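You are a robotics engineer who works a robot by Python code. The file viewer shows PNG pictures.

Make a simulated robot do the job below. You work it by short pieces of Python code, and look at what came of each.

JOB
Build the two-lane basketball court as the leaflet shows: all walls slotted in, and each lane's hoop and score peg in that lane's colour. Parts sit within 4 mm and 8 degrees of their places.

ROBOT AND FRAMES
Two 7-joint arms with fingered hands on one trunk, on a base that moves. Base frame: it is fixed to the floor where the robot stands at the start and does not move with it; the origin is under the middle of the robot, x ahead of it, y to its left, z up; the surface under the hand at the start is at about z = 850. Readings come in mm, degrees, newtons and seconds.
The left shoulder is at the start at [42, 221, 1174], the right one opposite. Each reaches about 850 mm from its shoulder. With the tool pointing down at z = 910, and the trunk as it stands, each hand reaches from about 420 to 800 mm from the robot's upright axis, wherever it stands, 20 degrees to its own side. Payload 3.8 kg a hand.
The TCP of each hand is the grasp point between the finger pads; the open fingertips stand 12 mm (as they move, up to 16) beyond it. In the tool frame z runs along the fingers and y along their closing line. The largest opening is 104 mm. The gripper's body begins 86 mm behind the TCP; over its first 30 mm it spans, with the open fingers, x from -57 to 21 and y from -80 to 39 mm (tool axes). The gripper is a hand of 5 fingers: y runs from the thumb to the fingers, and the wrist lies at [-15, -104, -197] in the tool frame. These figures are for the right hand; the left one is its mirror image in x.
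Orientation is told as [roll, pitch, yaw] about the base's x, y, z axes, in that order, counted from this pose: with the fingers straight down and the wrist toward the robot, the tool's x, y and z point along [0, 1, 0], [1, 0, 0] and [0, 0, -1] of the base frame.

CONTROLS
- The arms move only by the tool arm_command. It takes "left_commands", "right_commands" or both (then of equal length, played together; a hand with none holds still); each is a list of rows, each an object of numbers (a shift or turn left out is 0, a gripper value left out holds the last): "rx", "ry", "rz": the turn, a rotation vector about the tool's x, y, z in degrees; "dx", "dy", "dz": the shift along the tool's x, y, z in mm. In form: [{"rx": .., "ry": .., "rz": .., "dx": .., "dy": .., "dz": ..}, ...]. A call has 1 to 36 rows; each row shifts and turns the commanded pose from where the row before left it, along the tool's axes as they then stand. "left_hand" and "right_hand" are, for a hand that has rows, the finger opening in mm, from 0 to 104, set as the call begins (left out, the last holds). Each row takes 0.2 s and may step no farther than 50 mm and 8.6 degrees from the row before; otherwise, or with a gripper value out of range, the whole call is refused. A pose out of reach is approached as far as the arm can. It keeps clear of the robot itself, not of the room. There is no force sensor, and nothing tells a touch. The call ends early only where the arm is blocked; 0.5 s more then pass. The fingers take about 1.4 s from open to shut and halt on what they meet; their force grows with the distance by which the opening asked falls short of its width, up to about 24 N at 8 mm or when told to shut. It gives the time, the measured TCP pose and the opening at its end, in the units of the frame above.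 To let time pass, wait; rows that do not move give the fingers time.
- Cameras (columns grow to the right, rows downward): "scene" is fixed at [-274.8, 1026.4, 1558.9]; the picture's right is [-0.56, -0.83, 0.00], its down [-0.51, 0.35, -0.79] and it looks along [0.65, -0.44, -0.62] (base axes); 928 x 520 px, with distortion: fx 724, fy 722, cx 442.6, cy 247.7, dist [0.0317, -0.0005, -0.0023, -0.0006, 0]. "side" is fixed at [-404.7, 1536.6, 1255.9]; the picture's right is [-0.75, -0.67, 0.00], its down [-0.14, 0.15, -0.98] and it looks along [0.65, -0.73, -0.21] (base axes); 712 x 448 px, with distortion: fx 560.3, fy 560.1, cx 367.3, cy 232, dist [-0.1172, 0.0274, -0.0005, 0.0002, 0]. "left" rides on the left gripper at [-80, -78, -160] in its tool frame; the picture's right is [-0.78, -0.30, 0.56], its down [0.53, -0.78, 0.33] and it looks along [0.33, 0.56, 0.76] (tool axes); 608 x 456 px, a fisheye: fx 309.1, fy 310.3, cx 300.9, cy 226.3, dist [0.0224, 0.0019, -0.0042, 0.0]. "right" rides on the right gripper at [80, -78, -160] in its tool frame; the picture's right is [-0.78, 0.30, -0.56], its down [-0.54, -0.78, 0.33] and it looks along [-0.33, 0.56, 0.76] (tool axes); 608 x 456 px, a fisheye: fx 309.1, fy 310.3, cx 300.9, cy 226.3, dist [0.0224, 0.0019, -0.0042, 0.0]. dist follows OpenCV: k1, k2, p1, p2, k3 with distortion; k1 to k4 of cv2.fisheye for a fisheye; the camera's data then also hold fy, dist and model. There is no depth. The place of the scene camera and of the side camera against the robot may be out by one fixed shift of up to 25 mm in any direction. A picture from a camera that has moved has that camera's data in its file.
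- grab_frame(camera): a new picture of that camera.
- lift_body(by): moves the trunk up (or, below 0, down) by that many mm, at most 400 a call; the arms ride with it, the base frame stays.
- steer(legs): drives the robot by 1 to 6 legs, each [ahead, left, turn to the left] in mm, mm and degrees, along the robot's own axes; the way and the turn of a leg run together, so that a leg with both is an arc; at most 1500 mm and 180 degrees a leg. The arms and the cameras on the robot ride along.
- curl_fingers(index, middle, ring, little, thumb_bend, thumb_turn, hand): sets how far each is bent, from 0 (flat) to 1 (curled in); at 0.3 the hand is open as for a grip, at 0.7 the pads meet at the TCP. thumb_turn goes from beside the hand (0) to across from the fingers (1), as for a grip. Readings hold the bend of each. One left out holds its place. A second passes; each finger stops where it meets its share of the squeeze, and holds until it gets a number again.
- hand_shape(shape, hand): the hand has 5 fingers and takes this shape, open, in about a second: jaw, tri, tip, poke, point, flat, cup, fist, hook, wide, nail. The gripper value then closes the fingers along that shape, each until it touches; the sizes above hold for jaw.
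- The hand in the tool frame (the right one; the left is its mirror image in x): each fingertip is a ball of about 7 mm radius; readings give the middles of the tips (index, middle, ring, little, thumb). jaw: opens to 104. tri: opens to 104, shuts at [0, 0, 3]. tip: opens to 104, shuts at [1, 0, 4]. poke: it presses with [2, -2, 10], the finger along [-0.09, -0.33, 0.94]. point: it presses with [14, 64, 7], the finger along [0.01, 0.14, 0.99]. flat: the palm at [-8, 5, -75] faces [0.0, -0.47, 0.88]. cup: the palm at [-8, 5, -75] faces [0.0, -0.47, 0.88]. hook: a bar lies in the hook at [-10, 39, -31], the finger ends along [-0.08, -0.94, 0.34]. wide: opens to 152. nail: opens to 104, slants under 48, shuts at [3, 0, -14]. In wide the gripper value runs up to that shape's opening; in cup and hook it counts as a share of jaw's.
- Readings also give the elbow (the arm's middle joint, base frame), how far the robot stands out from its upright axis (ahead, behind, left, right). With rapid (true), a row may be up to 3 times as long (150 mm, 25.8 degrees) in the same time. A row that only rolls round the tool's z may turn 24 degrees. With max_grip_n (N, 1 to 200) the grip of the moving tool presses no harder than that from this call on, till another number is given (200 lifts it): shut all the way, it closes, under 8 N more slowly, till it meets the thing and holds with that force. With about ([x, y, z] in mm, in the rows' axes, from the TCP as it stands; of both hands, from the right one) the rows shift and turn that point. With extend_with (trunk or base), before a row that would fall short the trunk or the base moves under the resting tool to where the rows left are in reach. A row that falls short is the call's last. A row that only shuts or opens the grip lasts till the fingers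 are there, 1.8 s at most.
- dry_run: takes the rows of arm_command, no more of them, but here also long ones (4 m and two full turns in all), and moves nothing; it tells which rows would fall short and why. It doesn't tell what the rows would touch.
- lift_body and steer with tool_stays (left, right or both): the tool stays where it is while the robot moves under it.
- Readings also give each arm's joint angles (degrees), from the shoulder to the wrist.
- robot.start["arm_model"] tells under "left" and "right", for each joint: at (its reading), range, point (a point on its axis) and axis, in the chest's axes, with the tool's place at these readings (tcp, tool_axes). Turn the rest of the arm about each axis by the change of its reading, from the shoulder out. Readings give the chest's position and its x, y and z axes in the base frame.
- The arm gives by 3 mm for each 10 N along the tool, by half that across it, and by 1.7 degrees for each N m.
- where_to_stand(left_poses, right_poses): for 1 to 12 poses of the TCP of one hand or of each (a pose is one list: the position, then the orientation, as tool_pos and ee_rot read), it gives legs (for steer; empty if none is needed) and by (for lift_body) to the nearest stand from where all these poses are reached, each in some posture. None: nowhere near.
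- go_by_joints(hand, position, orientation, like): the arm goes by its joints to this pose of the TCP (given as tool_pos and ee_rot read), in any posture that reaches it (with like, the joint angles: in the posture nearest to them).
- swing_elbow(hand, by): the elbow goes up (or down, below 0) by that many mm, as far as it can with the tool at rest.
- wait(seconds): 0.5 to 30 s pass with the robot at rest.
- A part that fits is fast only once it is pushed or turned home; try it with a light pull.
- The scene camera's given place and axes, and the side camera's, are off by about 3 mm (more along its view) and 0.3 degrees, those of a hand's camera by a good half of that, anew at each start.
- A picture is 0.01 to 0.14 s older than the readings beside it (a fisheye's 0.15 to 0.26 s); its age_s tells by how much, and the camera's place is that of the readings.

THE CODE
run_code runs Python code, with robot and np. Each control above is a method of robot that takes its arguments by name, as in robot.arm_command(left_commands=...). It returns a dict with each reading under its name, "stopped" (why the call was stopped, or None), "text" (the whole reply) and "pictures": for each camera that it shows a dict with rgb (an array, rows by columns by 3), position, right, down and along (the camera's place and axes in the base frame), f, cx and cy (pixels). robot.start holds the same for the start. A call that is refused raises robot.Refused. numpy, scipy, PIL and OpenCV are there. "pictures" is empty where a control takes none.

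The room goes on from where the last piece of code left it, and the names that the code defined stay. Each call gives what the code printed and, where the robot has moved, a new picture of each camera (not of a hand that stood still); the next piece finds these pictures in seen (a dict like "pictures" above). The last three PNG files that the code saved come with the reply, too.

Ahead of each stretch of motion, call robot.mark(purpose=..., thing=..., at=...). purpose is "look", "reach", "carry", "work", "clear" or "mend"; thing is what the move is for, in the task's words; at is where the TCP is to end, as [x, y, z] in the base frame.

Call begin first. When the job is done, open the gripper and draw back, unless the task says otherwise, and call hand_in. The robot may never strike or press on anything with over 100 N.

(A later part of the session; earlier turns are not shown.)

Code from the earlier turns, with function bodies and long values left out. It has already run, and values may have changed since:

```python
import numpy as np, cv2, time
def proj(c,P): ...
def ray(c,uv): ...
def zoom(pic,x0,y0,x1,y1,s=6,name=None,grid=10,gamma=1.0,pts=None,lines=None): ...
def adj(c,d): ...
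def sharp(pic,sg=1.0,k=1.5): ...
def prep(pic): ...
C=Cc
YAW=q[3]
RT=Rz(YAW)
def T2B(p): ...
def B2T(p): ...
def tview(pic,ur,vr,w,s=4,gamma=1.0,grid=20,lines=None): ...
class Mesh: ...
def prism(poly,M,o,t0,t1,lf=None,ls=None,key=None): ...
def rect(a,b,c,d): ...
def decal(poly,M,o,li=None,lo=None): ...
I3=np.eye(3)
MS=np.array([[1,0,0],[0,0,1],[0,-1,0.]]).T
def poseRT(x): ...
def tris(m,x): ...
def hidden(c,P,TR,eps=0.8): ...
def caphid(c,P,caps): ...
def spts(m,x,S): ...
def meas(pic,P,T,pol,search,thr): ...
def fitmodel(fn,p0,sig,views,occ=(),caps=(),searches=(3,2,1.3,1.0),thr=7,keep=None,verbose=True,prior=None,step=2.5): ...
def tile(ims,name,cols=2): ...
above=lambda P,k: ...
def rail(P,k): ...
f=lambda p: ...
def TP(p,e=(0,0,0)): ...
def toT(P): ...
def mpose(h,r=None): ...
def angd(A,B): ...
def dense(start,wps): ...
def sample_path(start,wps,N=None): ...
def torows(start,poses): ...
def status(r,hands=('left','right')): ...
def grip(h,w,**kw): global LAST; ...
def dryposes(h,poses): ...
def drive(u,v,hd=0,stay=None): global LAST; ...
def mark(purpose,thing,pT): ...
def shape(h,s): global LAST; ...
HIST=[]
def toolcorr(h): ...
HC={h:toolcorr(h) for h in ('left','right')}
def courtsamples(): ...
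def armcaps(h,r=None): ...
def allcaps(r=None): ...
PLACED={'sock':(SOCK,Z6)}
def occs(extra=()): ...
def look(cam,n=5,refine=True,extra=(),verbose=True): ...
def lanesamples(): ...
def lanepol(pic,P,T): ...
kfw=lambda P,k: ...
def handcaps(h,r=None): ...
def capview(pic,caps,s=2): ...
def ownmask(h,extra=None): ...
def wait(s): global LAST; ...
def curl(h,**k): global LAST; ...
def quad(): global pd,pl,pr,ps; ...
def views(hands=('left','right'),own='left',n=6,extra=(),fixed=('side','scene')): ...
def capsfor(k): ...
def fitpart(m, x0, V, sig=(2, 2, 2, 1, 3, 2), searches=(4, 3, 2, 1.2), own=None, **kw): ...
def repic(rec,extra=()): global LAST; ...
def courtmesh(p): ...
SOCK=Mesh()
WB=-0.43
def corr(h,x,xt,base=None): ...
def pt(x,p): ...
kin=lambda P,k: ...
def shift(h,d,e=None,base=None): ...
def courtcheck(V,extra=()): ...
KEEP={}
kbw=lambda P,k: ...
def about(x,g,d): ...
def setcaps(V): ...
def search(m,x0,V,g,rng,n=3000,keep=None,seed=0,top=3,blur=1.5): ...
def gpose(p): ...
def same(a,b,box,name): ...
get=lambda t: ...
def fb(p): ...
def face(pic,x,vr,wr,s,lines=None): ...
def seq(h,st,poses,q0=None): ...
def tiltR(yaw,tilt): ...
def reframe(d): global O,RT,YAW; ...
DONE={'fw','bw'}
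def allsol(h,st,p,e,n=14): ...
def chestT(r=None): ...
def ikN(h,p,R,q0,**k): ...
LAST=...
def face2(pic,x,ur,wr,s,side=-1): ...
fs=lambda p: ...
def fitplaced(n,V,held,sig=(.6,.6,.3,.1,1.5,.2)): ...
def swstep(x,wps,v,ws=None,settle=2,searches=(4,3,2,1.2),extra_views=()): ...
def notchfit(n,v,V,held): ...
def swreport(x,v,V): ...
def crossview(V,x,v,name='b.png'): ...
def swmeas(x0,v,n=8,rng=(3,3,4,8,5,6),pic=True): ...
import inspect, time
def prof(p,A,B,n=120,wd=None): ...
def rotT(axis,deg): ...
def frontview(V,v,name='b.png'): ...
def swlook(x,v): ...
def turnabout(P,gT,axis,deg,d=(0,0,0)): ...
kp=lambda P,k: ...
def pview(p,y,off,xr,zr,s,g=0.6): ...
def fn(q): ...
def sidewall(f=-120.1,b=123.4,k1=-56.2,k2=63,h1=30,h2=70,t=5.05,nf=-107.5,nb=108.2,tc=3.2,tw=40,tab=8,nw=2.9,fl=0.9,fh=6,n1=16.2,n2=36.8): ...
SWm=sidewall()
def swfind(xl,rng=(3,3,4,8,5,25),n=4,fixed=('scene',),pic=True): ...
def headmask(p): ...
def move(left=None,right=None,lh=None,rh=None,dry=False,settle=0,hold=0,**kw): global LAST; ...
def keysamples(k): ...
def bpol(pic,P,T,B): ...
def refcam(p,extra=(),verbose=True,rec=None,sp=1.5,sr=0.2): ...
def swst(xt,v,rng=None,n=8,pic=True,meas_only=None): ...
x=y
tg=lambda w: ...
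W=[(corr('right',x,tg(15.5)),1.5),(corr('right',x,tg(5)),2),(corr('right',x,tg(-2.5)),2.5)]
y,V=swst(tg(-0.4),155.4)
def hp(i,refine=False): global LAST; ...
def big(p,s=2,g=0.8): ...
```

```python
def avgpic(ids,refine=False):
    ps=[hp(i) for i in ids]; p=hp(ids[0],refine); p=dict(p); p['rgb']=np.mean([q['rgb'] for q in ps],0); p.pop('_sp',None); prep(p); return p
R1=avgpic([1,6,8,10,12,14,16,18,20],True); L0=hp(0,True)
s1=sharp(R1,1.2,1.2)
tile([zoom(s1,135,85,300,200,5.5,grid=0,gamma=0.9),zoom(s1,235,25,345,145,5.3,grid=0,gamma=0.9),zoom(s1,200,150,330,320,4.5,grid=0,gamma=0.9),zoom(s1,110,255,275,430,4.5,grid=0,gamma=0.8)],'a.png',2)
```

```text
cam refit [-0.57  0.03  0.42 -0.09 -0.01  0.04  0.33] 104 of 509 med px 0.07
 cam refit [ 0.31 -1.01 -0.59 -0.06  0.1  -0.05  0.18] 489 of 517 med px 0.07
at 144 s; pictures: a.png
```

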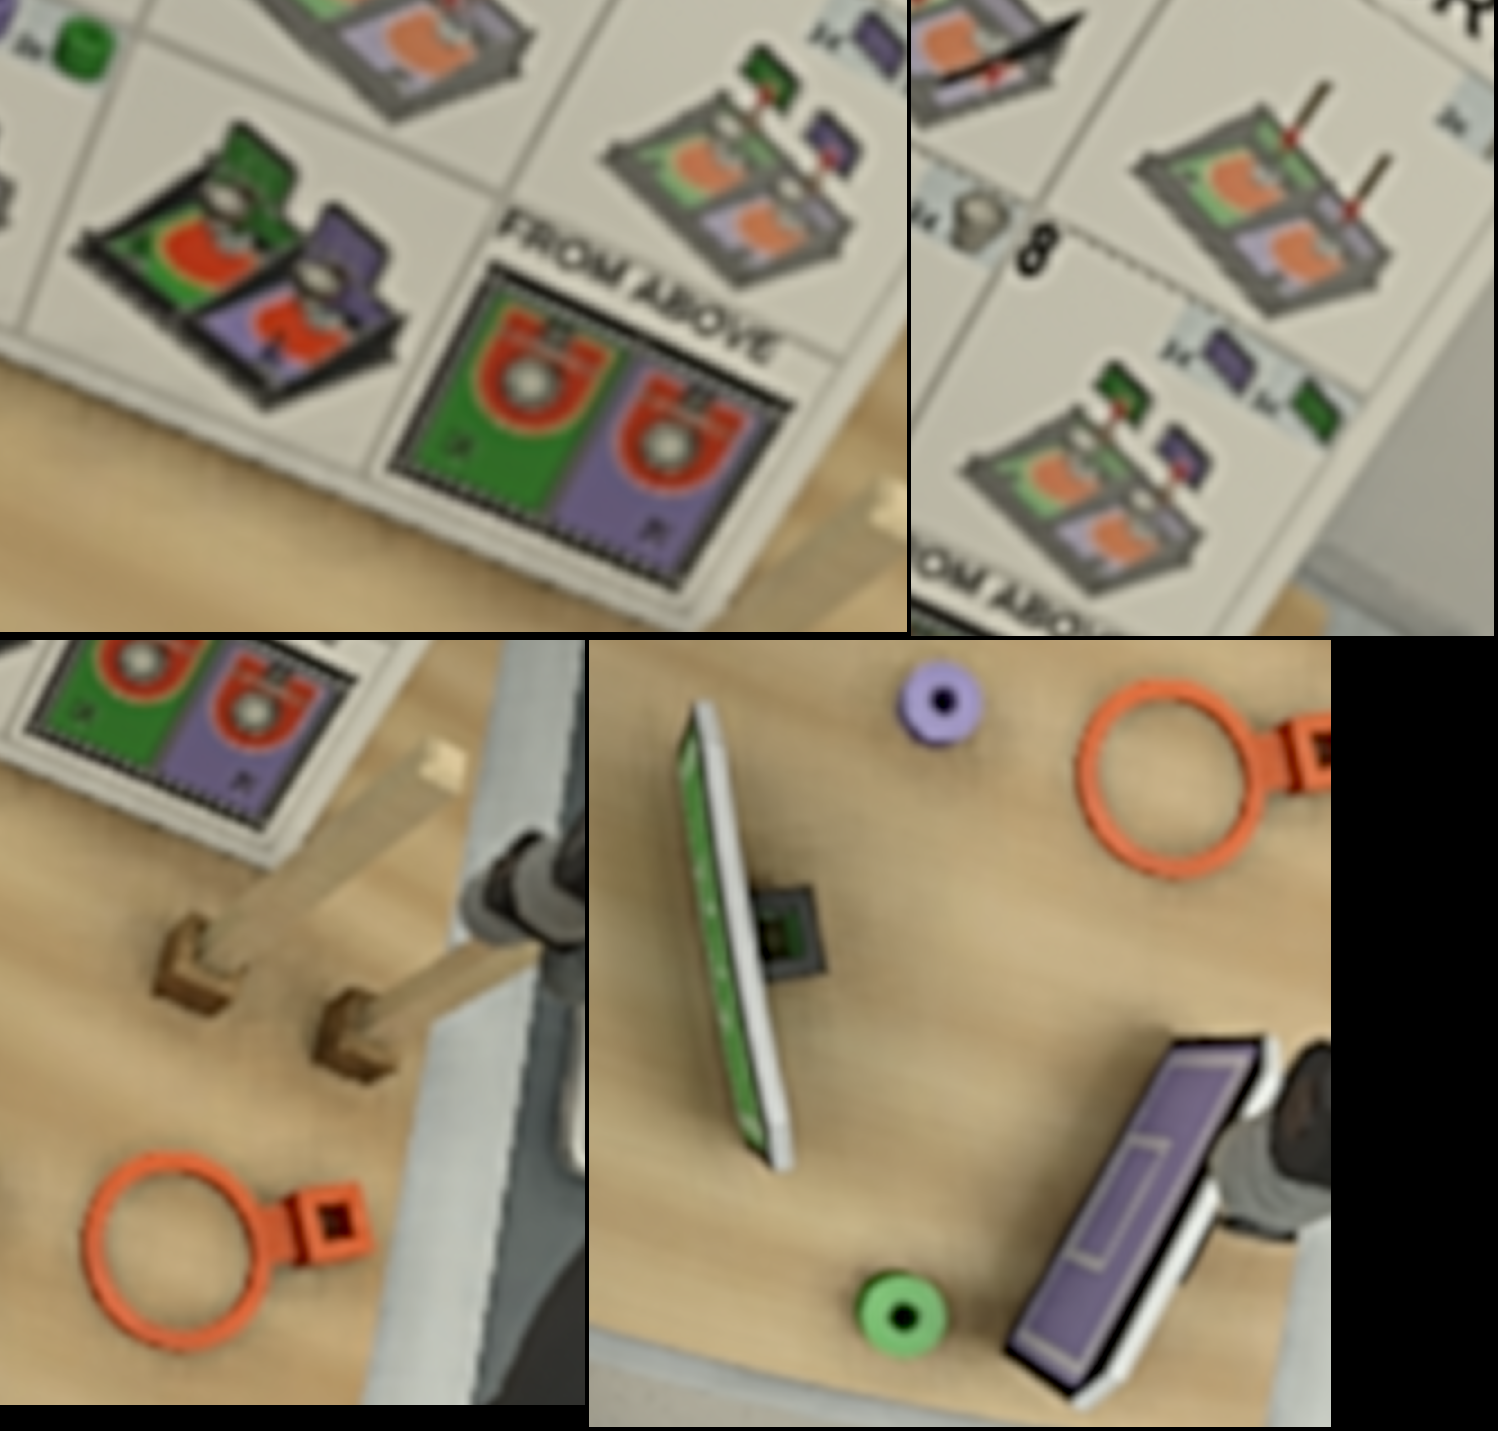

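```python
print([a for a in dir(Mesh) if not a.startswith('__') or a in('__add__','__iadd__')])
for k,v in vars(SOCK).items(): print(k,type(v),np.shape(v) if not isinstance(v,(list,tuple)) else len(v))
print(MS,I3)
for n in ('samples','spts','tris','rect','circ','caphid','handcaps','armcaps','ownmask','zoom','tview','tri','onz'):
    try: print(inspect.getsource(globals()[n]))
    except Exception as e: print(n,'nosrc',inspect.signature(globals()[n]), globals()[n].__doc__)
import dis
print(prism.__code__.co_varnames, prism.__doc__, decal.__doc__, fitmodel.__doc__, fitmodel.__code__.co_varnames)
m=prism(rect(-6,6,-6,6),I3,[0,0,0],0,10,1,0)
for k,v in vars(m).items(): print(k,v)
```

```text
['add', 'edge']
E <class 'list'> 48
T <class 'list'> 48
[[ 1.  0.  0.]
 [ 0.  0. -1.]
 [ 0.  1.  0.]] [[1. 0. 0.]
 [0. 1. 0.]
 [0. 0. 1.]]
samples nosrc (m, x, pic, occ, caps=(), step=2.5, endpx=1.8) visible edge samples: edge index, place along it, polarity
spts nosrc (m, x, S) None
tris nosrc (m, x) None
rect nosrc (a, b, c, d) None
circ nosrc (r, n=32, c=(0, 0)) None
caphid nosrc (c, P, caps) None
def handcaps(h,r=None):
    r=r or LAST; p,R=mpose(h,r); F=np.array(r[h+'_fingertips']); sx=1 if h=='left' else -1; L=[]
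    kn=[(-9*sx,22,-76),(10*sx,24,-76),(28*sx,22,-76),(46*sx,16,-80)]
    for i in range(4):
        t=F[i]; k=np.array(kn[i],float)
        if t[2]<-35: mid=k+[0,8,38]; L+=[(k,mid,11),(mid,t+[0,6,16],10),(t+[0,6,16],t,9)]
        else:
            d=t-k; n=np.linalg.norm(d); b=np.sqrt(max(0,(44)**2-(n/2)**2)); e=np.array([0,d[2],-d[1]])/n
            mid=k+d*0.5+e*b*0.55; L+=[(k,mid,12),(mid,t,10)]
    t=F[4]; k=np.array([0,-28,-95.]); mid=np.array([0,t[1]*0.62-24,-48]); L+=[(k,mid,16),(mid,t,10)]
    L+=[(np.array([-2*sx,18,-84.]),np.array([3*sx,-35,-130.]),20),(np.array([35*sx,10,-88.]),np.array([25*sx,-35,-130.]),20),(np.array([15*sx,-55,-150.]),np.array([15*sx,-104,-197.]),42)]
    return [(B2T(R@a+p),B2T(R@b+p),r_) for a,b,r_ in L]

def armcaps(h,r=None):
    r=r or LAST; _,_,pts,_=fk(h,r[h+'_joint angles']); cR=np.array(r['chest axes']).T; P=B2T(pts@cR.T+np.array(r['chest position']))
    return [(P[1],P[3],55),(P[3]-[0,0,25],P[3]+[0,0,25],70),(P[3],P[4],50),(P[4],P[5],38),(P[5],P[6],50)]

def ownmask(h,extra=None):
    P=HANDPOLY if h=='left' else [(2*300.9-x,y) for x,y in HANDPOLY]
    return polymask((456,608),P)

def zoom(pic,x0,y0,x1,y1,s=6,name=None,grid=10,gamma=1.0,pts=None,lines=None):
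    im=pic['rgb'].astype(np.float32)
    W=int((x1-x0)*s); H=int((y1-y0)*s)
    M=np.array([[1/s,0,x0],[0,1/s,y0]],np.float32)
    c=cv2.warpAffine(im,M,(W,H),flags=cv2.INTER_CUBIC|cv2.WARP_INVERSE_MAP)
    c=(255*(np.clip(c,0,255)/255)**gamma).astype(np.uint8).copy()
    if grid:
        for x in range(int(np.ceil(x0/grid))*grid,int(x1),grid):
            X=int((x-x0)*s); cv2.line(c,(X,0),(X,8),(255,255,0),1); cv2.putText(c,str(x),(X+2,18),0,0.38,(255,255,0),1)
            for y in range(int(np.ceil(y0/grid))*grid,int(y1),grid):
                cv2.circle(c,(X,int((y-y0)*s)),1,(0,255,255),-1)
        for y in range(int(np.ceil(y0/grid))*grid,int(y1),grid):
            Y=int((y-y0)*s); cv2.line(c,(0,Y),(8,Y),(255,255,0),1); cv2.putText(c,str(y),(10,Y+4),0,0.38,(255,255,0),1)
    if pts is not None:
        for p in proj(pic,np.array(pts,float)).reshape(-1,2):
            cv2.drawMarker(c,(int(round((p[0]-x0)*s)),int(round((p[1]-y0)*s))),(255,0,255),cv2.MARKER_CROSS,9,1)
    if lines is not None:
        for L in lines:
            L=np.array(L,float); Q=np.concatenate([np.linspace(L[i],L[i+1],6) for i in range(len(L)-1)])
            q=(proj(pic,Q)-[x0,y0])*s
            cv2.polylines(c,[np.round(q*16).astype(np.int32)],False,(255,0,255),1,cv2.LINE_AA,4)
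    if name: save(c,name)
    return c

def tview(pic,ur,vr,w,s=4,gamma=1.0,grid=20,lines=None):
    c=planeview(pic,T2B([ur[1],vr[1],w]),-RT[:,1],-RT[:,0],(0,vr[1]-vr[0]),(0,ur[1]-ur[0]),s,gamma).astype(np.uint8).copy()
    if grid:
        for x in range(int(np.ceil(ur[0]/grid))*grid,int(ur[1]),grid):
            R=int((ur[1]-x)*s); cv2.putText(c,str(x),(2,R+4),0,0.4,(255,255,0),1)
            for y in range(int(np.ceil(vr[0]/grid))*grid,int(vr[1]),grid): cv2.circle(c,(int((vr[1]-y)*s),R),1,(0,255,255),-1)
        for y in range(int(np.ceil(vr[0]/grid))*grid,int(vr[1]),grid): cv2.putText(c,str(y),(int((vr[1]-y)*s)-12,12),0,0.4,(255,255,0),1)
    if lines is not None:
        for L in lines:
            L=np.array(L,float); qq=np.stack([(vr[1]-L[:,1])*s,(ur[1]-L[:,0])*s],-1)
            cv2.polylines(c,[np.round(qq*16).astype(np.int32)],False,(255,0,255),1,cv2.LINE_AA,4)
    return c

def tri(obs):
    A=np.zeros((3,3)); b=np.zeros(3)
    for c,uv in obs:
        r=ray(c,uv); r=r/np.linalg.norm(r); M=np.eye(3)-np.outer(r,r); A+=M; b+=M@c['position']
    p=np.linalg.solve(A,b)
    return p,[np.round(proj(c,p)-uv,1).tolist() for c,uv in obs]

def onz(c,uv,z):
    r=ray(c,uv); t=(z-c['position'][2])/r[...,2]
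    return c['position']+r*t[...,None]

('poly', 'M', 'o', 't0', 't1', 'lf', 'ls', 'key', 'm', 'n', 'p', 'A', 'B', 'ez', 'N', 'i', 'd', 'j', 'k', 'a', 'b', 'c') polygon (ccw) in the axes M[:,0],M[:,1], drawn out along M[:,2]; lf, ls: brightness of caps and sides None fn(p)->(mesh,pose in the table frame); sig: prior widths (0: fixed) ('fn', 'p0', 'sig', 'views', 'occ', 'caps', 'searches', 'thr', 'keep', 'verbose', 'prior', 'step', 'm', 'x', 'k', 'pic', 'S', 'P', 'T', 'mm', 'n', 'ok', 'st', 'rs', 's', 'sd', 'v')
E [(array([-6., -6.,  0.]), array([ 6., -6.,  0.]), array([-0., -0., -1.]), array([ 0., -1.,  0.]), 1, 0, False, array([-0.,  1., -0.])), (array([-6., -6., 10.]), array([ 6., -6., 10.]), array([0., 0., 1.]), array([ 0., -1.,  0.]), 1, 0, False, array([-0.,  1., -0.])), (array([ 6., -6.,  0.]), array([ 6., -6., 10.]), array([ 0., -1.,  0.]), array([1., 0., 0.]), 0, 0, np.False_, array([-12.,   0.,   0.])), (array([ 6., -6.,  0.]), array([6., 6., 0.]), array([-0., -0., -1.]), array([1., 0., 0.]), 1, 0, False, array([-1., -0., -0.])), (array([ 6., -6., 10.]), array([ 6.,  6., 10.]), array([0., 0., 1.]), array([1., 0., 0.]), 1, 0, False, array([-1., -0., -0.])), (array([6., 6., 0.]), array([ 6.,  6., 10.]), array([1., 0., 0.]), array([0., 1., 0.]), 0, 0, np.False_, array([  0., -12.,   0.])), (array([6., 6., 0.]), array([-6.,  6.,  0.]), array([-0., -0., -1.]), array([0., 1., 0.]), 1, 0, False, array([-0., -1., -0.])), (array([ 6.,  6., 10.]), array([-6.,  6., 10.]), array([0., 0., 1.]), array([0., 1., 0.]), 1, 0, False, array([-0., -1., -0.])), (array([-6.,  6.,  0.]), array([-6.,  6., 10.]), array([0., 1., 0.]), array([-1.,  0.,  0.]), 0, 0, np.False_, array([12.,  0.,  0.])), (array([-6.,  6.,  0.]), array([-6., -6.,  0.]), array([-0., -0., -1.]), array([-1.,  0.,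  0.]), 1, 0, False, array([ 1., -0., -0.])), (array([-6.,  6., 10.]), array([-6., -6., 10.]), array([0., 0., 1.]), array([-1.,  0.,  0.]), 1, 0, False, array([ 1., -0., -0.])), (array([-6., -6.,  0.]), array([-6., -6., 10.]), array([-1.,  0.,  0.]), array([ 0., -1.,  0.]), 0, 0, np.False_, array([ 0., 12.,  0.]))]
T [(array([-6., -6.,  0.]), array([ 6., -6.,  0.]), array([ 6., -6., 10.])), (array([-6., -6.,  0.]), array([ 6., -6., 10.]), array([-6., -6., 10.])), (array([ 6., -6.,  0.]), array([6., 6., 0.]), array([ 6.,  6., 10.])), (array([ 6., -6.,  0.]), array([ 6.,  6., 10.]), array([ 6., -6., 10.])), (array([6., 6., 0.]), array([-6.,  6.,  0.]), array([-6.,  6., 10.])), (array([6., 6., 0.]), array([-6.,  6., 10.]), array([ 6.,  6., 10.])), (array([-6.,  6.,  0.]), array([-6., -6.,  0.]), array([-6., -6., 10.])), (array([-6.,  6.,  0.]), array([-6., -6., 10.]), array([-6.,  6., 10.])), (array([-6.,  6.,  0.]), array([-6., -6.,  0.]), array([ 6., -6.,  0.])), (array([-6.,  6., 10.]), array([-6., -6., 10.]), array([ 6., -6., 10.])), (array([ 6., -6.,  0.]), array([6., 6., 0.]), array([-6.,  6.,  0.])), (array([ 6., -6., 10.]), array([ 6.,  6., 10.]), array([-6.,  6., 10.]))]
at 144 s; pictures: none, as the robot has not moved
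```

```python
def crop(p,cT,hw,size=440,g=0.8,sh=True):
    q=proj(p,T2B(np.array(cT,float))); d=np.linalg.norm(T2B(np.array(cT,float))-p['position']); r=hw/d*p['f']
    return zoom(sharp(p,1.0,0.8) if sh else p,q[0]-r,q[1]-r,q[0]+r,q[1]+r,size/(2*r),grid=0,gamma=g)
H={i:hp(i,True) for i in (21,23,33,34,43,61,73,76,78)}
H[62]=hp(62); H[71]=hp(71); H[72]=hp(72); H[24]=hp(24); H[26]=hp(26); H[2]=hp(2); H[3]=hp(3);H[36]=hp(36)
S0=C['scene']; SC=look('scene')
tile([crop(S0,[155,-425,70],100),crop(L0,[155,-425,70],100),crop(R1,[155,-425,70],100),crop(C['side'],[155,-425,70],100),
      crop(SC,[-110,213,20],45),crop(H[78],[-110,213,20],45),crop(H[73],[-110,213,20],45),crop(H[21],[-110,213,20],45),
      crop(SC,[314,107,20],45),crop(H[34],[314,107,20],45),crop(H[78],[314,107,20],45),crop(H[21],[314,107,20],45),
      crop(SC,[-25,270,0],60),crop(H[78],[-25,270,0],60),crop(H[33],[-25,270,0],60),crop(R1,[72,-430,0],60)],'a.png',4)
```

```text
cam refit [-2.93 -0.81 -1.31 -0.2  -0.26 -0.39  0.05] 422 of 459 med px 0.1
 cam refit [-0.88 -1.38  0.12  0.   -0.02 -0.15 -0.01] 427 of 526 med px 0.11
 cam refit [-1.3   0.41  1.75  0.   -0.13  0.02  0.13] 404 of 505 med px 0.06
 cam refit [ 0.15 -2.62  0.55  0.06 -0.19  0.03  0.34] 480 of 530 med px 0.12
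 cam refit [-0.14  1.27  0.94  0.01 -0.15 -0.01  0.47] 399 of 429 med px 0.12
 cam refit [-1.87  0.16  0.28 -0.11 -0.07  0.01  0.47] 358 of 366 med px 0.12
 cam refit [-1.46 -0.49 -0.17  0.05 -0.29  0.05  0.25] 231 of 467 med px 0.08
 cam refit [-1.07  0.32 -0.41 -0.01 -0.27 -0.01  0.25] 198 of 455 med px 0.08
 cam refit [-2.51  1.69  0.79  0.06 -0.1  -0.03  0.25] 150 of 435 med px 0.07
at 144 s; pictures: a.png
```

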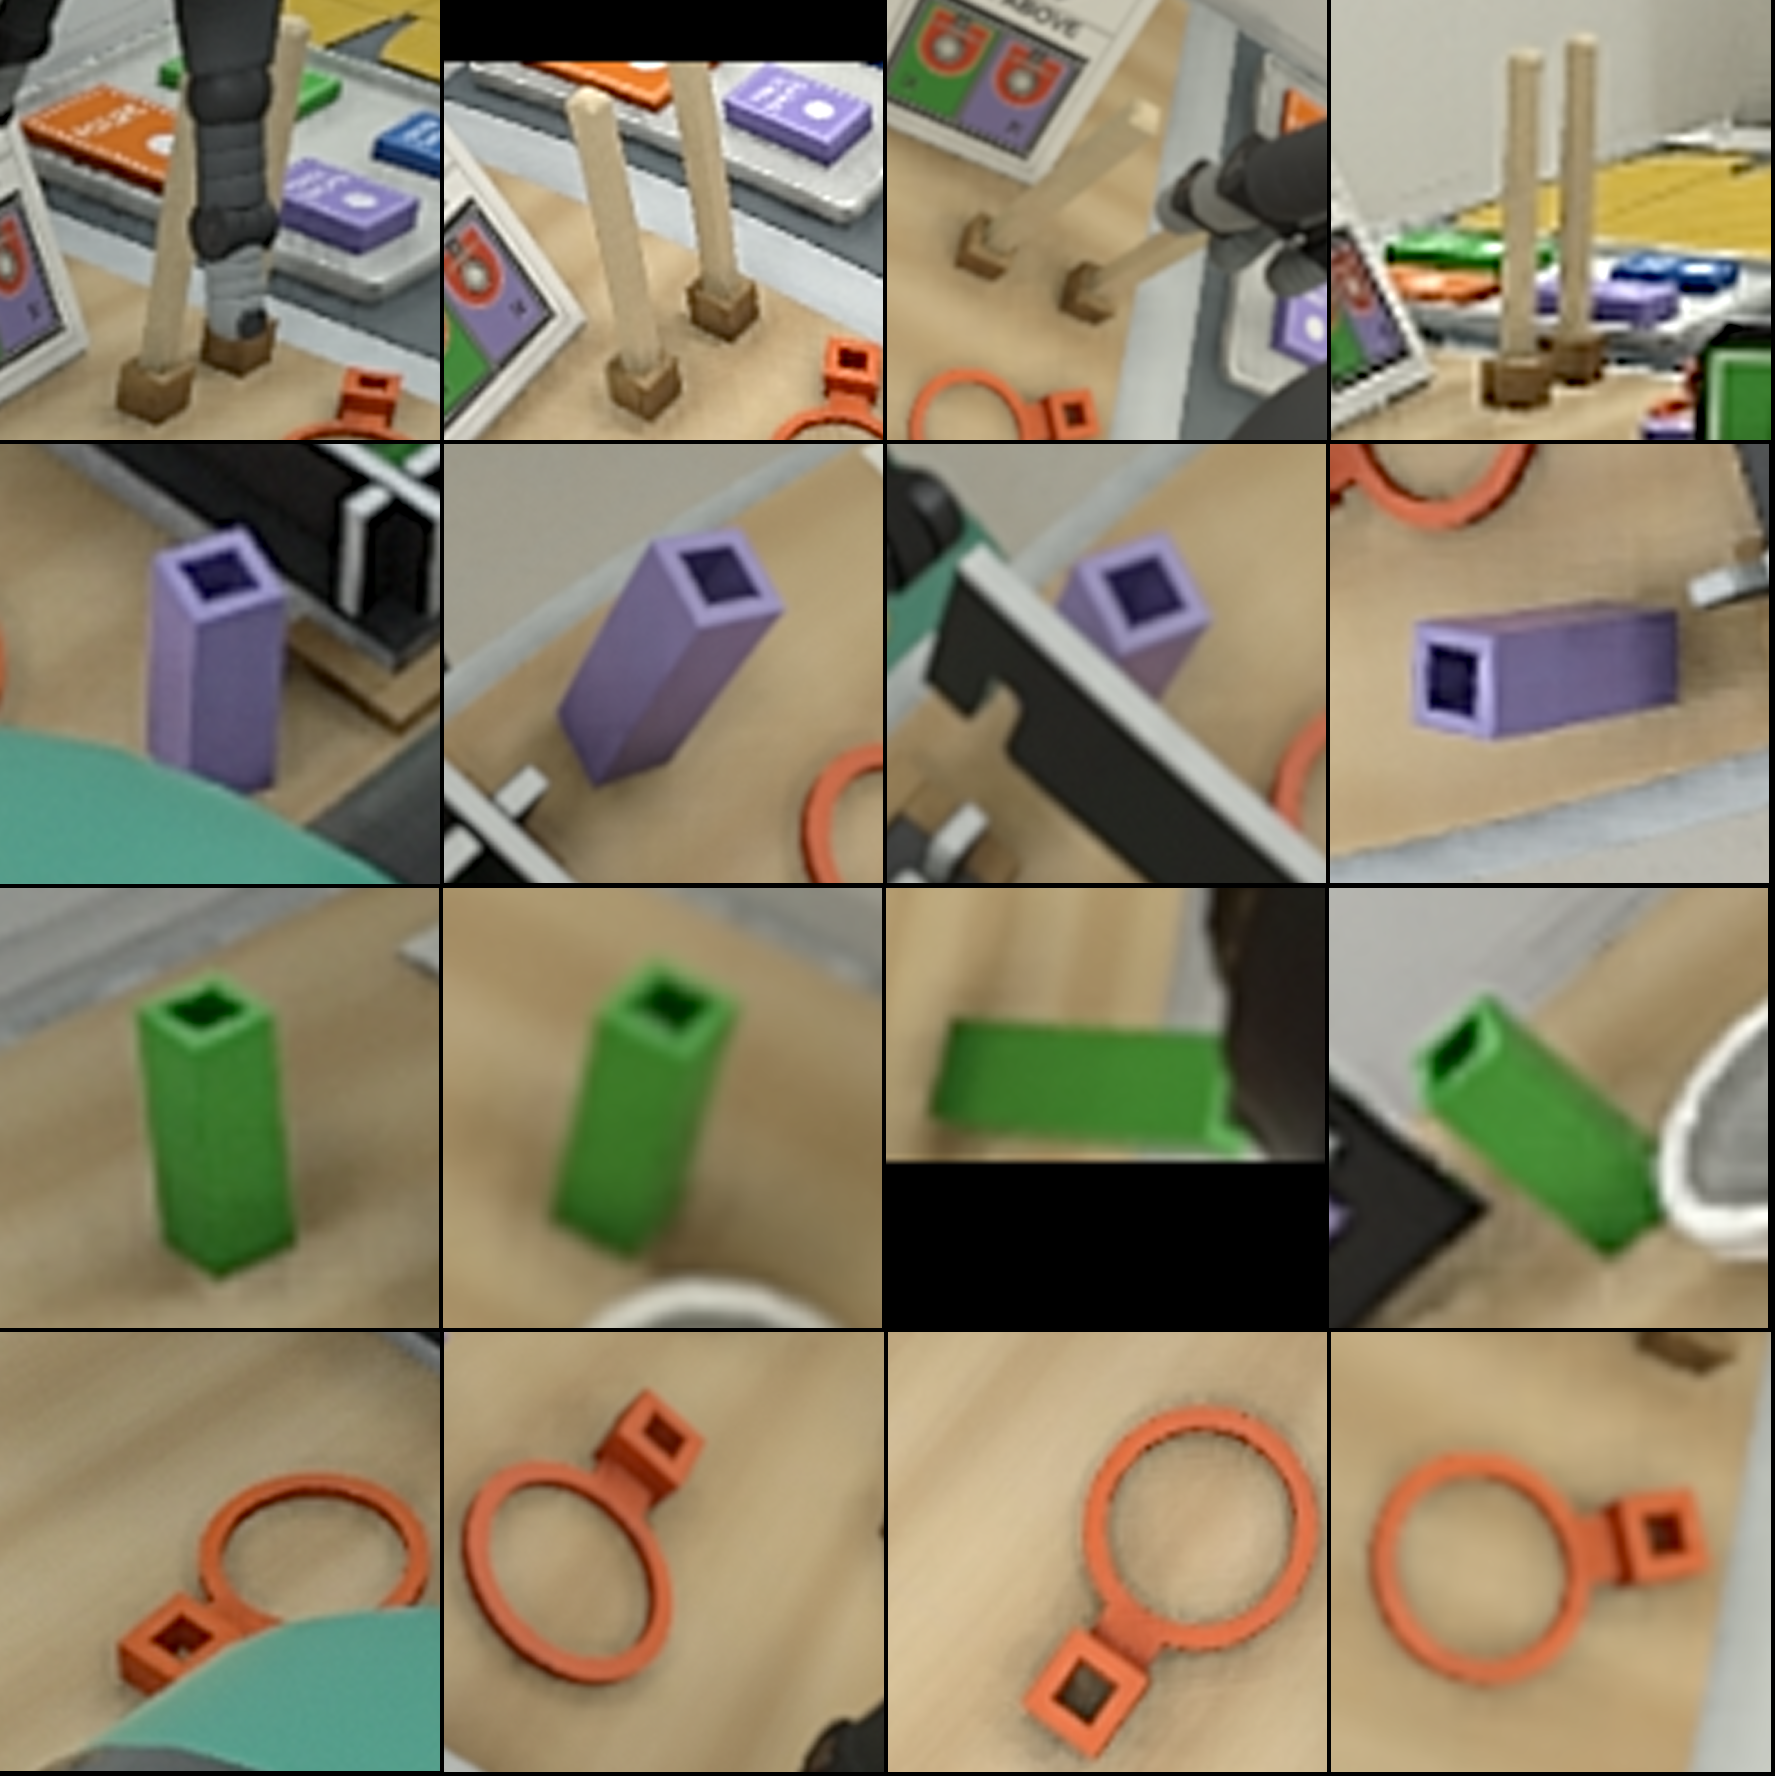

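```python
from scipy.ndimage import gaussian_filter, binary_dilation, distance_transform_edt
F32=np.float32
def Box(x0,x1,y0,y1,z0,z1,extra=()):
    N=[[1,0,0],[-1,0,0],[0,1,0],[0,-1,0],[0,0,1],[0,0,-1]]; d=[x1,-x0,y1,-y0,z1,-z0]
    for n,p in extra: n=np.array(n,float); n/=np.linalg.norm(n); N.append(n); d.append(n@p)
    return ('p',np.array(N,F32),np.array(d,F32),np.array([[x,y,z] for x in(x0,x1) for y in(y0,y1) for z in(z0,z1)],float))
def Cyl(r,z0,z1,c=(0,0)):
    a=np.arange(12)*np.pi/6
    return ('c',r,(z0,z1,c),np.array([[c[0]+r*1.04*np.cos(t),c[1]+r*1.04*np.sin(t),z] for t in a for z in(z0,z1)]))
def Cone(r0,r1,z0,z1,n=24):
    a=np.arange(n)*2*np.pi/n; k=(r1-r0)/(z1-z0); s=1/np.hypot(1,k); f=(1+np.cos(np.pi/n))/2
    N=[[np.cos(t)*s,np.sin(t)*s,-k*s] for t in a]+[[0,0,1],[0,0,-1]]; d=[(r0*f-k*z0)*s]*n+[z1,-z0]
    return ('p',np.array(N,F32),np.array(d,F32),np.array([[r*np.cos(t),r*np.sin(t),z] for t in a for r,z in((r0,z0),(r1,z1))]))
def hitc(g,o,D):
    if g[0]=='p':
        den=D@g[1].T; den[np.abs(den)<1e-7]=1e-7; t=(g[2]-g[1]@o)/den
        ti=np.where(den<0,t,-1e9); to=np.where(den>0,t,1e9); i=ti.argmax(1); j=to.argmin(1); r=np.arange(len(D))
        return ti[r,i],to[r,j],g[1][i],g[1][j]
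    r=g[1]; z0,z1,c=g[2]; ox,oy=o[0]-c[0],o[1]-c[1]; a=D[:,0]**2+D[:,1]**2+1e-12; tm=-(ox*D[:,0]+oy*D[:,1])/a
    h=(r*r-(ox+tm*D[:,0])**2-(oy+tm*D[:,1])**2)/a; s=np.sqrt(np.maximum(h,0)); t0=np.where(h>0,tm-s,1e9); t1=np.where(h>0,tm+s,-1e9)
    dz=np.where(np.abs(D[:,2])<1e-7,1e-7,D[:,2]); ta=(z0-o[2])/dz; tb=(z1-o[2])/dz; za=np.minimum(ta,tb); zb=np.maximum(ta,tb)
    ti=np.maximum(t0,za); to=np.minimum(t1,zb)
    def nr(t,side,sg):
        t=np.clip(t,-1e4,1e4); return np.where(side[:,None],np.stack([(ox+t*D[:,0])/r,(oy+t*D[:,1])/r,0*t],-1),np.stack([0*t,0*t,sg*np.sign(dz)],-1))
    return ti,to,nr(ti,t0>za,-1),nr(to,t1<zb,1)
def raycast(items,c,D):
    """items: (solid,pose); solid: list of (outer,hole,mat,holemat). Gives depth, material, local normal, local point"""
    T=np.full(len(D),1e8,F32); M=np.full(len(D),-1); Nn=np.zeros((len(D),3),F32); PL=np.zeros((len(D),3),F32)
    for sol,x in items:
        R,t=poseRT(np.array(x,float)); o=((c-t)@R).astype(F32); Dl=D@R.astype(F32)
        for g,hole,m,hm in sol:
            ctr=g[3].mean(0); e=ctr-o; dist=np.linalg.norm(e); rad=np.linalg.norm(g[3]-ctr,axis=1).max()
            I=np.where(Dl@(e/dist).astype(F32)>np.sqrt(max(0,1-(rad/dist)**2)))[0]
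            ti,to,ni,no=hitc(g,o,Dl[I]); k=(ti<to)&(ti>0); I,ti,to,ni=I[k],ti[k],to[k],ni[k]; mm=np.full(len(I),m)
            if hole is not None and len(I):
                hi,ho,_,hn=hitc(hole,o,Dl[I]); ins=(hi<=ti+1e-2)&(ho>ti)
                ti=np.where(ins,ho,ti); ni=np.where(ins[:,None],-hn,ni); mm=np.where(ins,hm,mm); k=ti<to; I,ti,ni,mm=I[k],ti[k],ni[k],mm[k]
            k=ti<T[I]; I=I[k]; T[I]=ti[k]; M[I]=mm[k]; Nn[I]=ni[k]; PL[I]=o+Dl[I]*ti[k][:,None]
    return T,M,Nn,PL
def hull(items): return np.concatenate([pt(x,g[3]) for sol,x in items for g,_,_,_ in sol])
BLUR={'left':0.75,'right':1.15,'scene':0.6,'side':0.6}
def camname(p):
    s=p['rgb'].shape[1]
    return 'scene' if s==928 else 'side' if s==712 else p.get('cam','right')
class PV:
    def __init__(s,p,items,pad=7,occ=None,caps=None):
        s.p=p; q=proj(p,T2B(hull(items))); Hh,Ww=p['rgb'].shape[:2]
        s.x0,s.y0=np.maximum(np.floor(q.min(0)-pad),0).astype(int); s.x1,s.y1=np.minimum(np.ceil(q.max(0)+pad),[Ww,Hh]).astype(int)
        s.ok=s.x1-s.x0>4 and s.y1-s.y0>4
        if not s.ok: return
        s.w,s.h=s.x1-s.x0,s.y1-s.y0; s.ss=ss=4 if s.w*s.h<5000 else 3
        X,Y=np.meshgrid(s.x0+(np.arange(s.w*ss)+.5)/ss-.5,s.y0+(np.arange(s.h*ss)+.5)/ss-.5)
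        D=ray(p,np.stack([X,Y],-1).reshape(-1,2))@RT; s.D=(D/np.linalg.norm(D,axis=1)[:,None]).astype(F32); s.c=B2T(p['position'])
        s.im=np.clip(p['rgb'][s.y0:s.y1,s.x0:s.x1],1,255).astype(F32); s.lin=(s.im/255)**2.2; s.sg=BLUR[camname(p)]
        s.occ=occ; s.caps=p.get('caps',()) if caps is None else caps; s.band=None
    def down(s,a): return a.reshape(s.h,s.ss,s.w,s.ss,-1).mean((1,3))
    def feats(s,items,dc=None):
        I=s.band if s.band is not None else np.arange(len(s.D))
        T,M,N,PL=raycast(items,s.c if dc is None else s.c+dc,s.D[I]); k=M>=0; I,T,M,N,PL=I[k],T[k],M[k],N[k],PL[k]; s.last=(I,T)
        pix=(I//(s.w*s.ss)//s.ss)*s.w+(I%(s.w*s.ss))//s.ss; F=[]
        for m in s.mats:
            k=M==m; n=N[k]; side=1-np.abs(n[:,2]); P=PL[k]
            for f in (np.ones(k.sum()),np.maximum(n[:,2],0),n[:,0],n[:,1],side*(P[:,2]-s.zm)/s.zs): F.append(np.bincount(pix[k],f,s.w*s.h))
        F=(np.stack(F,-1)/s.ss**2).reshape(s.h,s.w,-1).astype(F32); s.raw=F[...,::5].sum(-1)
        return gaussian_filter(F,(s.sg,s.sg,0),mode='nearest')
    def setup(s,items,reach,dc=None):
        s.mats=sorted({m for sol,x in items for _,h,a,b in sol for m in ((a,b) if h is not None else (a,))}); z=np.concatenate([g[3][:,2] for sol,x in items for g,_,_,_ in sol]); s.zm=z.mean(); s.zs=z.std()+1
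        s.band=None; s.feats(items,dc); al=s.raw; sil=al>0.02
        if not sil.any(): s.ok=False; return
        dist=distance_transform_edt(~sil); s.band=np.where(np.kron(dist<reach+3,np.ones((s.ss,s.ss),bool)).ravel())[0]
        I,T=s.last; pix=(I//(s.w*s.ss)//s.ss)*s.w+(I%(s.w*s.ss))//s.ss; dep=np.full(s.w*s.h,1e9); np.minimum.at(dep,pix,T); dep=dep.reshape(s.h,s.w)
        iy,ix=distance_transform_edt(~sil,return_distances=False,return_indices=True); dep=dep[iy,ix]
        Dm=s.down(s.D.reshape(s.h*s.ss,s.w*s.ss,3)); near=dist<reach+4; P=s.c+Dm[near]*(dep[near]-1.0)[:,None]; hid=np.zeros(len(P),bool)
        if s.occ is not None and len(s.occ): hid|=hidden(s.c,P,s.occ)
        if len(s.caps): hid|=caphid(s.c,P,s.caps)
        bad=np.zeros_like(sil); bad[near]=hid
        if 'mask' in s.p: bad|=s.p['mask'][s.y0:s.y1,s.x0:s.x1]
        bad=binary_dilation(bad,iterations=1); s.use=(dist<reach)&~bad
        src=((dist>max(reach,1.0+1.6*s.sg))&~bad).astype(F32)[...,None]; num=0; den=1e-12
        for sg,wt in ((1.2,1),(3,0.02),(9,2e-4),(25,2e-6)): num=num+wt*gaussian_filter(s.lin*src,(sg,sg,0)); den=den+wt*gaussian_filter(src,(sg,sg,0))
        s.B=num/den; s.W=np.ones(s.use.sum(),F32); s.ok=s.use.sum()>20
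    def resid(s,items,dc=None,keepim=False):
        F=s.feats(items,dc); al=F[...,::5].sum(-1,keepdims=True); bg=(1-al)*s.B; A=F[s.use]; y=(s.lin-bg)[s.use]; g=(s.im/(2.2*np.maximum(s.lin,0.004)))[s.use]
        Cc=[]
        for c in range(3):
            w=(s.W*g[:,c]**2).astype(float); G=(A*w[:,None]).T@A; Cc.append(np.linalg.solve(G+np.diag(np.tile([1e-3,1,1,1,5],len(s.mats)))*w.mean()*0.1,(A*w[:,None]).T@y[:,c]))
        syn=255*np.clip(F@np.array(Cc).T+bg,1e-4,2)**(1/2.2)
        if keepim: s.syn=syn
        return (syn-s.im)[s.use]
def pfit(fn,p0,sig,V,occ=True,camsig=0.25,reaches=(4,3,2.5),its=3,pic='a.png',size=300,quiet=False,steps=None,caps=None,pad=8):
    """fn(p)->[(solid,pose)]; camsig: how far each camera may be off (mm), one value or a dict"""
    p0=np.array(p0,float); sig=np.array(sig,float); fr=np.where(sig>0)[0]; p=p0.copy(); OC=np.concatenate(occs()) if occ is True else occ
    PVs={k:PV(v,fn(p),pad,OC,caps) for k,v in V.items()}; PVs={k:v for k,v in PVs.items() if v.ok}; DC={k:np.zeros(3) for k in PVs}
    if steps is None:
        h0=hull(fn(p)); steps=np.zeros(len(p))
        for i in fr: q=p.copy(); q[i]+=0.01; steps[i]=min(1.5,0.3/max(1e-6,np.linalg.norm(hull(fn(q))-h0,axis=1).max()/0.01))
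    for reach in reaches:
        for k,v in PVs.items(): v.setup(fn(p),reach,DC[k])
        PVs={k:v for k,v in PVs.items() if v.ok}; ks=list(PVs); n=len(fr)+3*len(ks)
        for it in range(its):
            Hs=np.zeros((n,n)); b=np.zeros(n); its_=[fn(p+np.eye(len(p))[i]*steps[i]) for i in fr]; it0=fn(p); info={}
            for a,k in enumerate(ks):
                v=PVs[k]; r=v.resid(it0,DC[k]); e=np.linalg.norm(r,axis=1); sc=max(6,np.median(e)*1.5)*(1.6 if reach>3 else 1); v.W=1/(1+(e/sc)**2); r=v.resid(it0,DC[k]); info[k]=(len(e),round(float(np.median(e)),1))
                J=[(v.resid(q,DC[k])-r)/steps[i] for q,i in zip(its_,fr)]; idx=list(range(len(fr)))
                cs=camsig.get(k,0.25) if isinstance(camsig,dict) else camsig
                if cs>0 and len(ks)>1:
                    J+=[(v.resid(it0,DC[k]+np.eye(3)[j]*0.3)-r)/0.3 for j in range(3)]; idx+=[len(fr)+3*a+j for j in range(3)]
                sw=np.sqrt(v.W)[:,None]/(sc*3); J=np.stack([(j*sw).ravel() for j in J],-1).astype(float); Hs[np.ix_(idx,idx)]+=J.T@J; b[idx]+=J.T@(r*sw).ravel()
                sl=slice(len(fr)+3*a,len(fr)+3*a+3); Hs[sl,sl]+=np.eye(3)/max(cs,1e-3)**2; b[sl]+=DC[k]/max(cs,1e-3)**2
            Hs[:len(fr),:len(fr)]+=np.diag(1/sig[fr]**2); b[:len(fr)]+=(p-p0)[fr]/sig[fr]**2
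            d=-np.linalg.solve(Hs,b)*1.3; d/=max(1,np.abs(d[:len(fr)]/steps[fr]).max()/8); p[fr]+=d[:len(fr)]
            for a,k in enumerate(ks): DC[k]=DC[k]+d[len(fr)+3*a:len(fr)+3*a+3]
            if np.abs(d[:len(fr)]/steps[fr]).max()<0.15: break
    sd=np.zeros(len(p)); sd[fr]=np.sqrt(np.diag(np.linalg.inv(Hs)))[:len(fr)]; ims=[]
    if not quiet: print(' pfit',np.round(p,2).tolist(),'\n   sd',np.round(sd,2).tolist(),info,{k:np.round(v,1).tolist() for k,v in DC.items() if np.abs(v).max()>0.35})
    for k,v in PVs.items():
        v.resid(fn(p),DC[k],True); f=size/max(v.w,v.h); up=lambda a:255*(np.clip(cv2.resize(a.astype(F32),None,fx=f,fy=f,interpolation=cv2.INTER_CUBIC),0,255)/255)**0.8
        ims+=[up(v.im),up(np.where(v.use[...,None],v.syn,v.im*0.55+[25,0,25]))]
    pfit.ims=ims; pfit.PVs=PVs; pfit.DC=DC; pfit.sd=sd
    if pic and ims: tile(ims,pic,min(len(ims),6 if size<=320 else 4))
    return p
for i,p in H.items(): p['cam']=HIST[i]['cam']
R1['cam']='right'; L0['cam']='left'; C['left']['cam']='left'; C['right']['cam']='right'
MAT=-9.0
def sleeve(a=19,h=54,b=12.5,m=0): return [(Box(-a/2,a/2,-a/2,a/2,0,h),Box(-b/2,b/2,-b/2,b/2,-1,h+1),m,m+1)]
# first guess of the turn from the top view
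tile([tview(H[78],(-130,-90),(193,233),46,s=8,grid=10),tview(H[21],(-130,-90),(193,233),46,s=8,grid=10),tview(SC,(294,334),(87,127),45,s=8,grid=10),tview(H[34],(294,334),(87,127),45,s=8,grid=10),tview(H[33],(-70,30),(220,320),-2,s=4,grid=10),tview(R1,(25,125),(-480,-380),-2,s=4,grid=10)],'a.png',4)
```

```text
at 144 s; pictures: a.png
```

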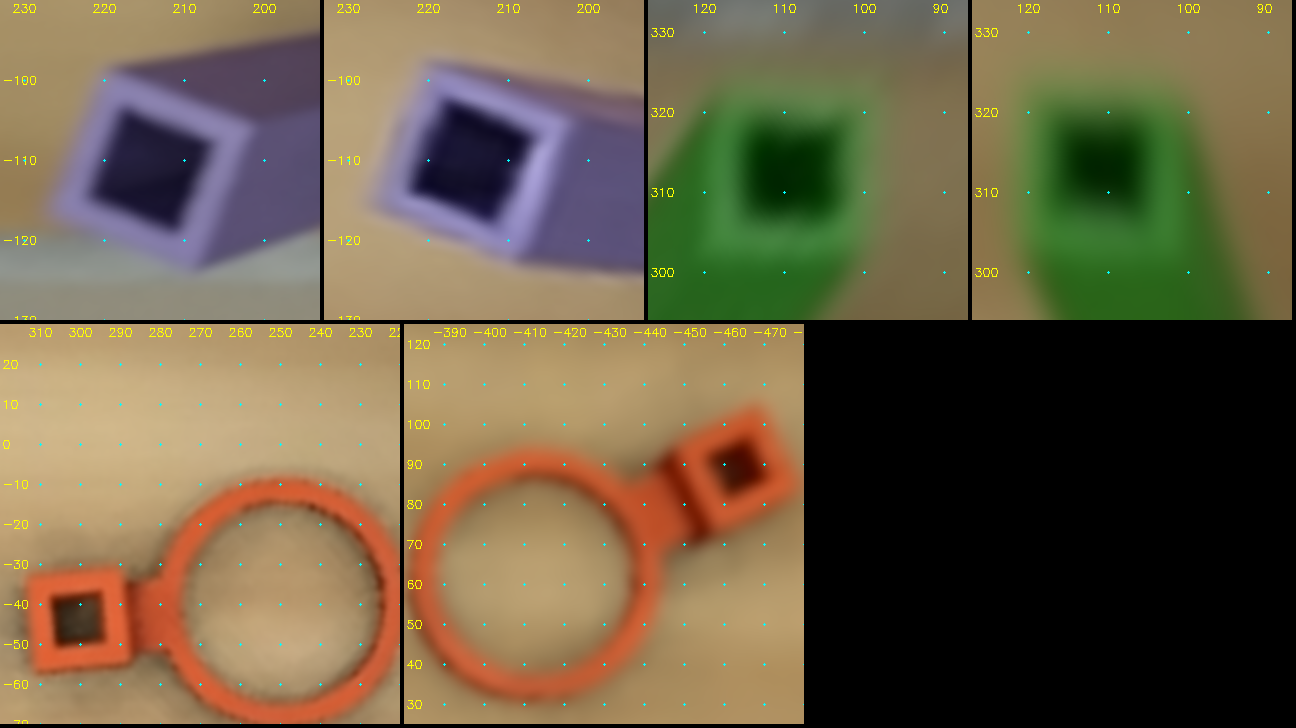

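```python
t0=time.time()
SCm=dict(SC); SCm['caps']=handcaps('right')+armcaps('right')
q=pfit(lambda p:[(sleeve(p[3],p[4],p[5]),[p[0],p[1],p[6],0,0,p[2]])],[-110.5,214,-24,19.5,55,12.5,MAT],[3,3,5,2,3,1.5,0.5],{'s0':S0,'h78':H[78],'h21':H[21],'h33':H[33]},camsig={'s0':0.7,'h78':0.5,'h21':0.7,'h33':0.5},pic=None); ims=pfit.ims; qPS=q
print(time.time()-t0)
q=pfit(lambda p:[(sleeve(p[3],p[4],p[5]),[p[0],p[1],MAT,0,0,p[2]])],[313,110,0,qPS[3],qPS[4],qPS[5]],[3,3,5,0,0,0],{'sc':SC,'h34':H[34],'h33':H[33],'h21':H[21]},camsig=0.7,pic=None); ims+=pfit.ims; qGS=q
tile(ims,'a.png',6); print(time.time()-t0)
```

```text
pfit [-110.47, 213.47, -21.93, 19.72, 56.85, 12.91, -10.28] 
   sd [0.09, 0.12, 0.3, 0.06, 0.2, 0.07, 0.23] {'s0': (1138, 6.6), 'h78': (3188, 5.3), 'h21': (1315, 8.9), 'h33': (868, 9.4)} {'s0': [-0.6, -1.1, 0.2], 'h78': [0.4, 0.4, -0.7], 'h21': [-0.1, -0.1, -0.5], 'h33': [-0.6, -1.3, 0.2]}
5.796232223510742
 pfit [310.24, 111.08, -2.62, 19.72, 56.85, 12.91] 
   sd [0.21, 0.2, 0.75, 0.0, 0.0, 0.0] {'sc': (806, 5.4), 'h34': (761, 6.1), 'h33': (702, 7.3), 'h21': (751, 8.4)} {'sc': [0.5, -0.3, 0.8], 'h34': [0.5, 0.9, 0.1], 'h33': [0.6, -0.1, 0.3], 'h21': [0.3, 1.7, 1.2]}
8.14971375465393
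at 144 s; pictures: a.png
```

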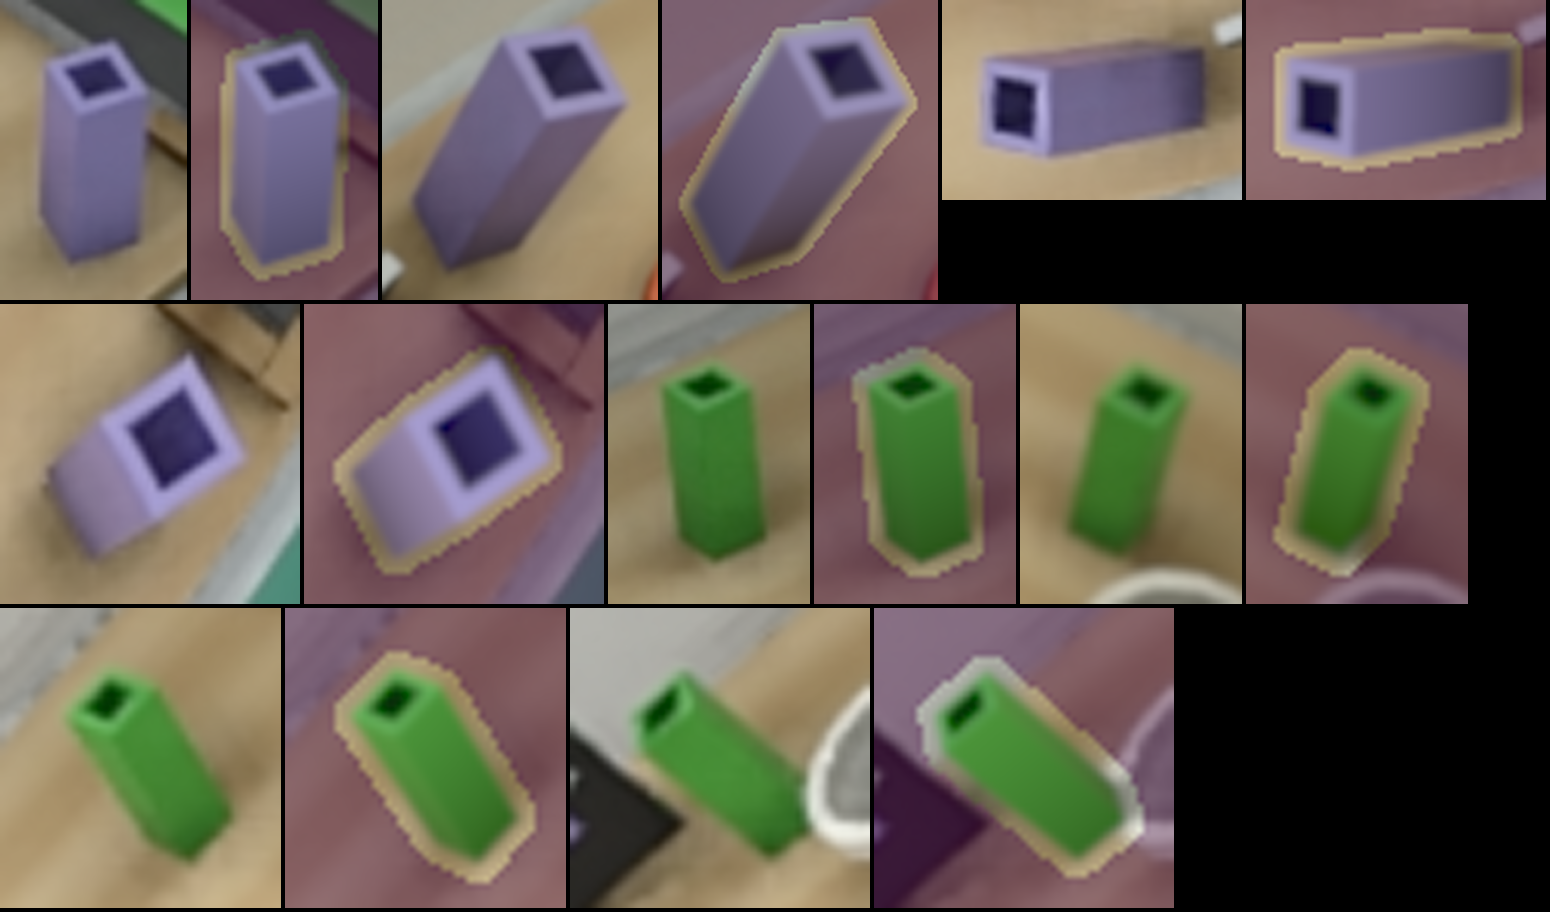

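```python
def ringm(c=23,hc=13,b=12.9,D=52,Ro=31,Ri=25.5,tr=4.5,wa=18,m=0):
    return [(Box(-c/2,c/2,-c/2,c/2,0,hc),Box(-b/2,b/2,-b/2,b/2,-1,hc+1),m,m+1),(Box(-D+Ri+1.5,-c/2+.1,-wa/2,wa/2,0,tr),None,m,m),(Cyl(Ro,0,tr,(-D,0)),Cyl(Ri,-1,tr+1,(-D,0)),m,m)]
q=pfit(lambda p:[(ringm(*p[4:]),[p[0],p[1],p[3],0,0,p[2]])],[-44.3,300,96,-9.5,23,13,12.9,52,31,25.5,4.5,18],[3,3,5,1,2,2,1,2,2,2,1.5,2],{'s0':S0,'h78':H[78],'h76':H[76],'h21':H[21],'h33':H[33]},camsig={'s0':0.7,'h78':0.5,'h21':0.9,'h33':0.5,'h76':0.5},pic=None); ims=pfit.ims; qRL=q
RINGP=q[4:]
q=pfit(lambda p:[(ringm(*RINGP),[p[0],p[1],p[3],0,0,p[2]])],[87,-460,-62,-9.5],[3,3,5,0.5],{'s0':S0,'r1':R1,'l0':L0},camsig=1.0,pic=None); ims+=pfit.ims; qRR=q
tile(ims,'a.png',6)
```

```text
pfit [-44.31, 301.36, 95.48, -10.15, 24.41, 14.86, 12.76, 51.92, 31.57, 25.57, 5.6, 15.96] 
   sd [0.08, 0.08, 0.06, 0.1, 0.09, 0.13, 0.19, 0.08, 0.05, 0.05, 0.1, 0.34] {'s0': (1942, 8.5), 'h78': (3475, 6.9), 'h76': (3079, 7.5), 'h21': (1192, 11.8), 'h33': (2307, 15.5)} {'s0': [-0.0, 0.8, 0.2], 'h78': [1.3, 0.7, 0.9], 'h76': [1.1, 0.9, 0.9], 'h21': [-0.1, 0.9, 0.6], 'h33': [-0.1, 0.6, 0.0]}
 pfit [87.65, -459.36, -63.12, -9.21] 
   sd [0.2, 0.22, 0.16, 0.23] {'s0': (925, 30.8), 'r1': (1786, 9.1), 'l0': (1136, 12.1)} {'s0': [-0.6, 1.3, 0.3], 'r1': [1.0, 0.6, 0.4], 'l0': [0.5, 0.9, -0.0]}
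at 144 s; pictures: a.png
```

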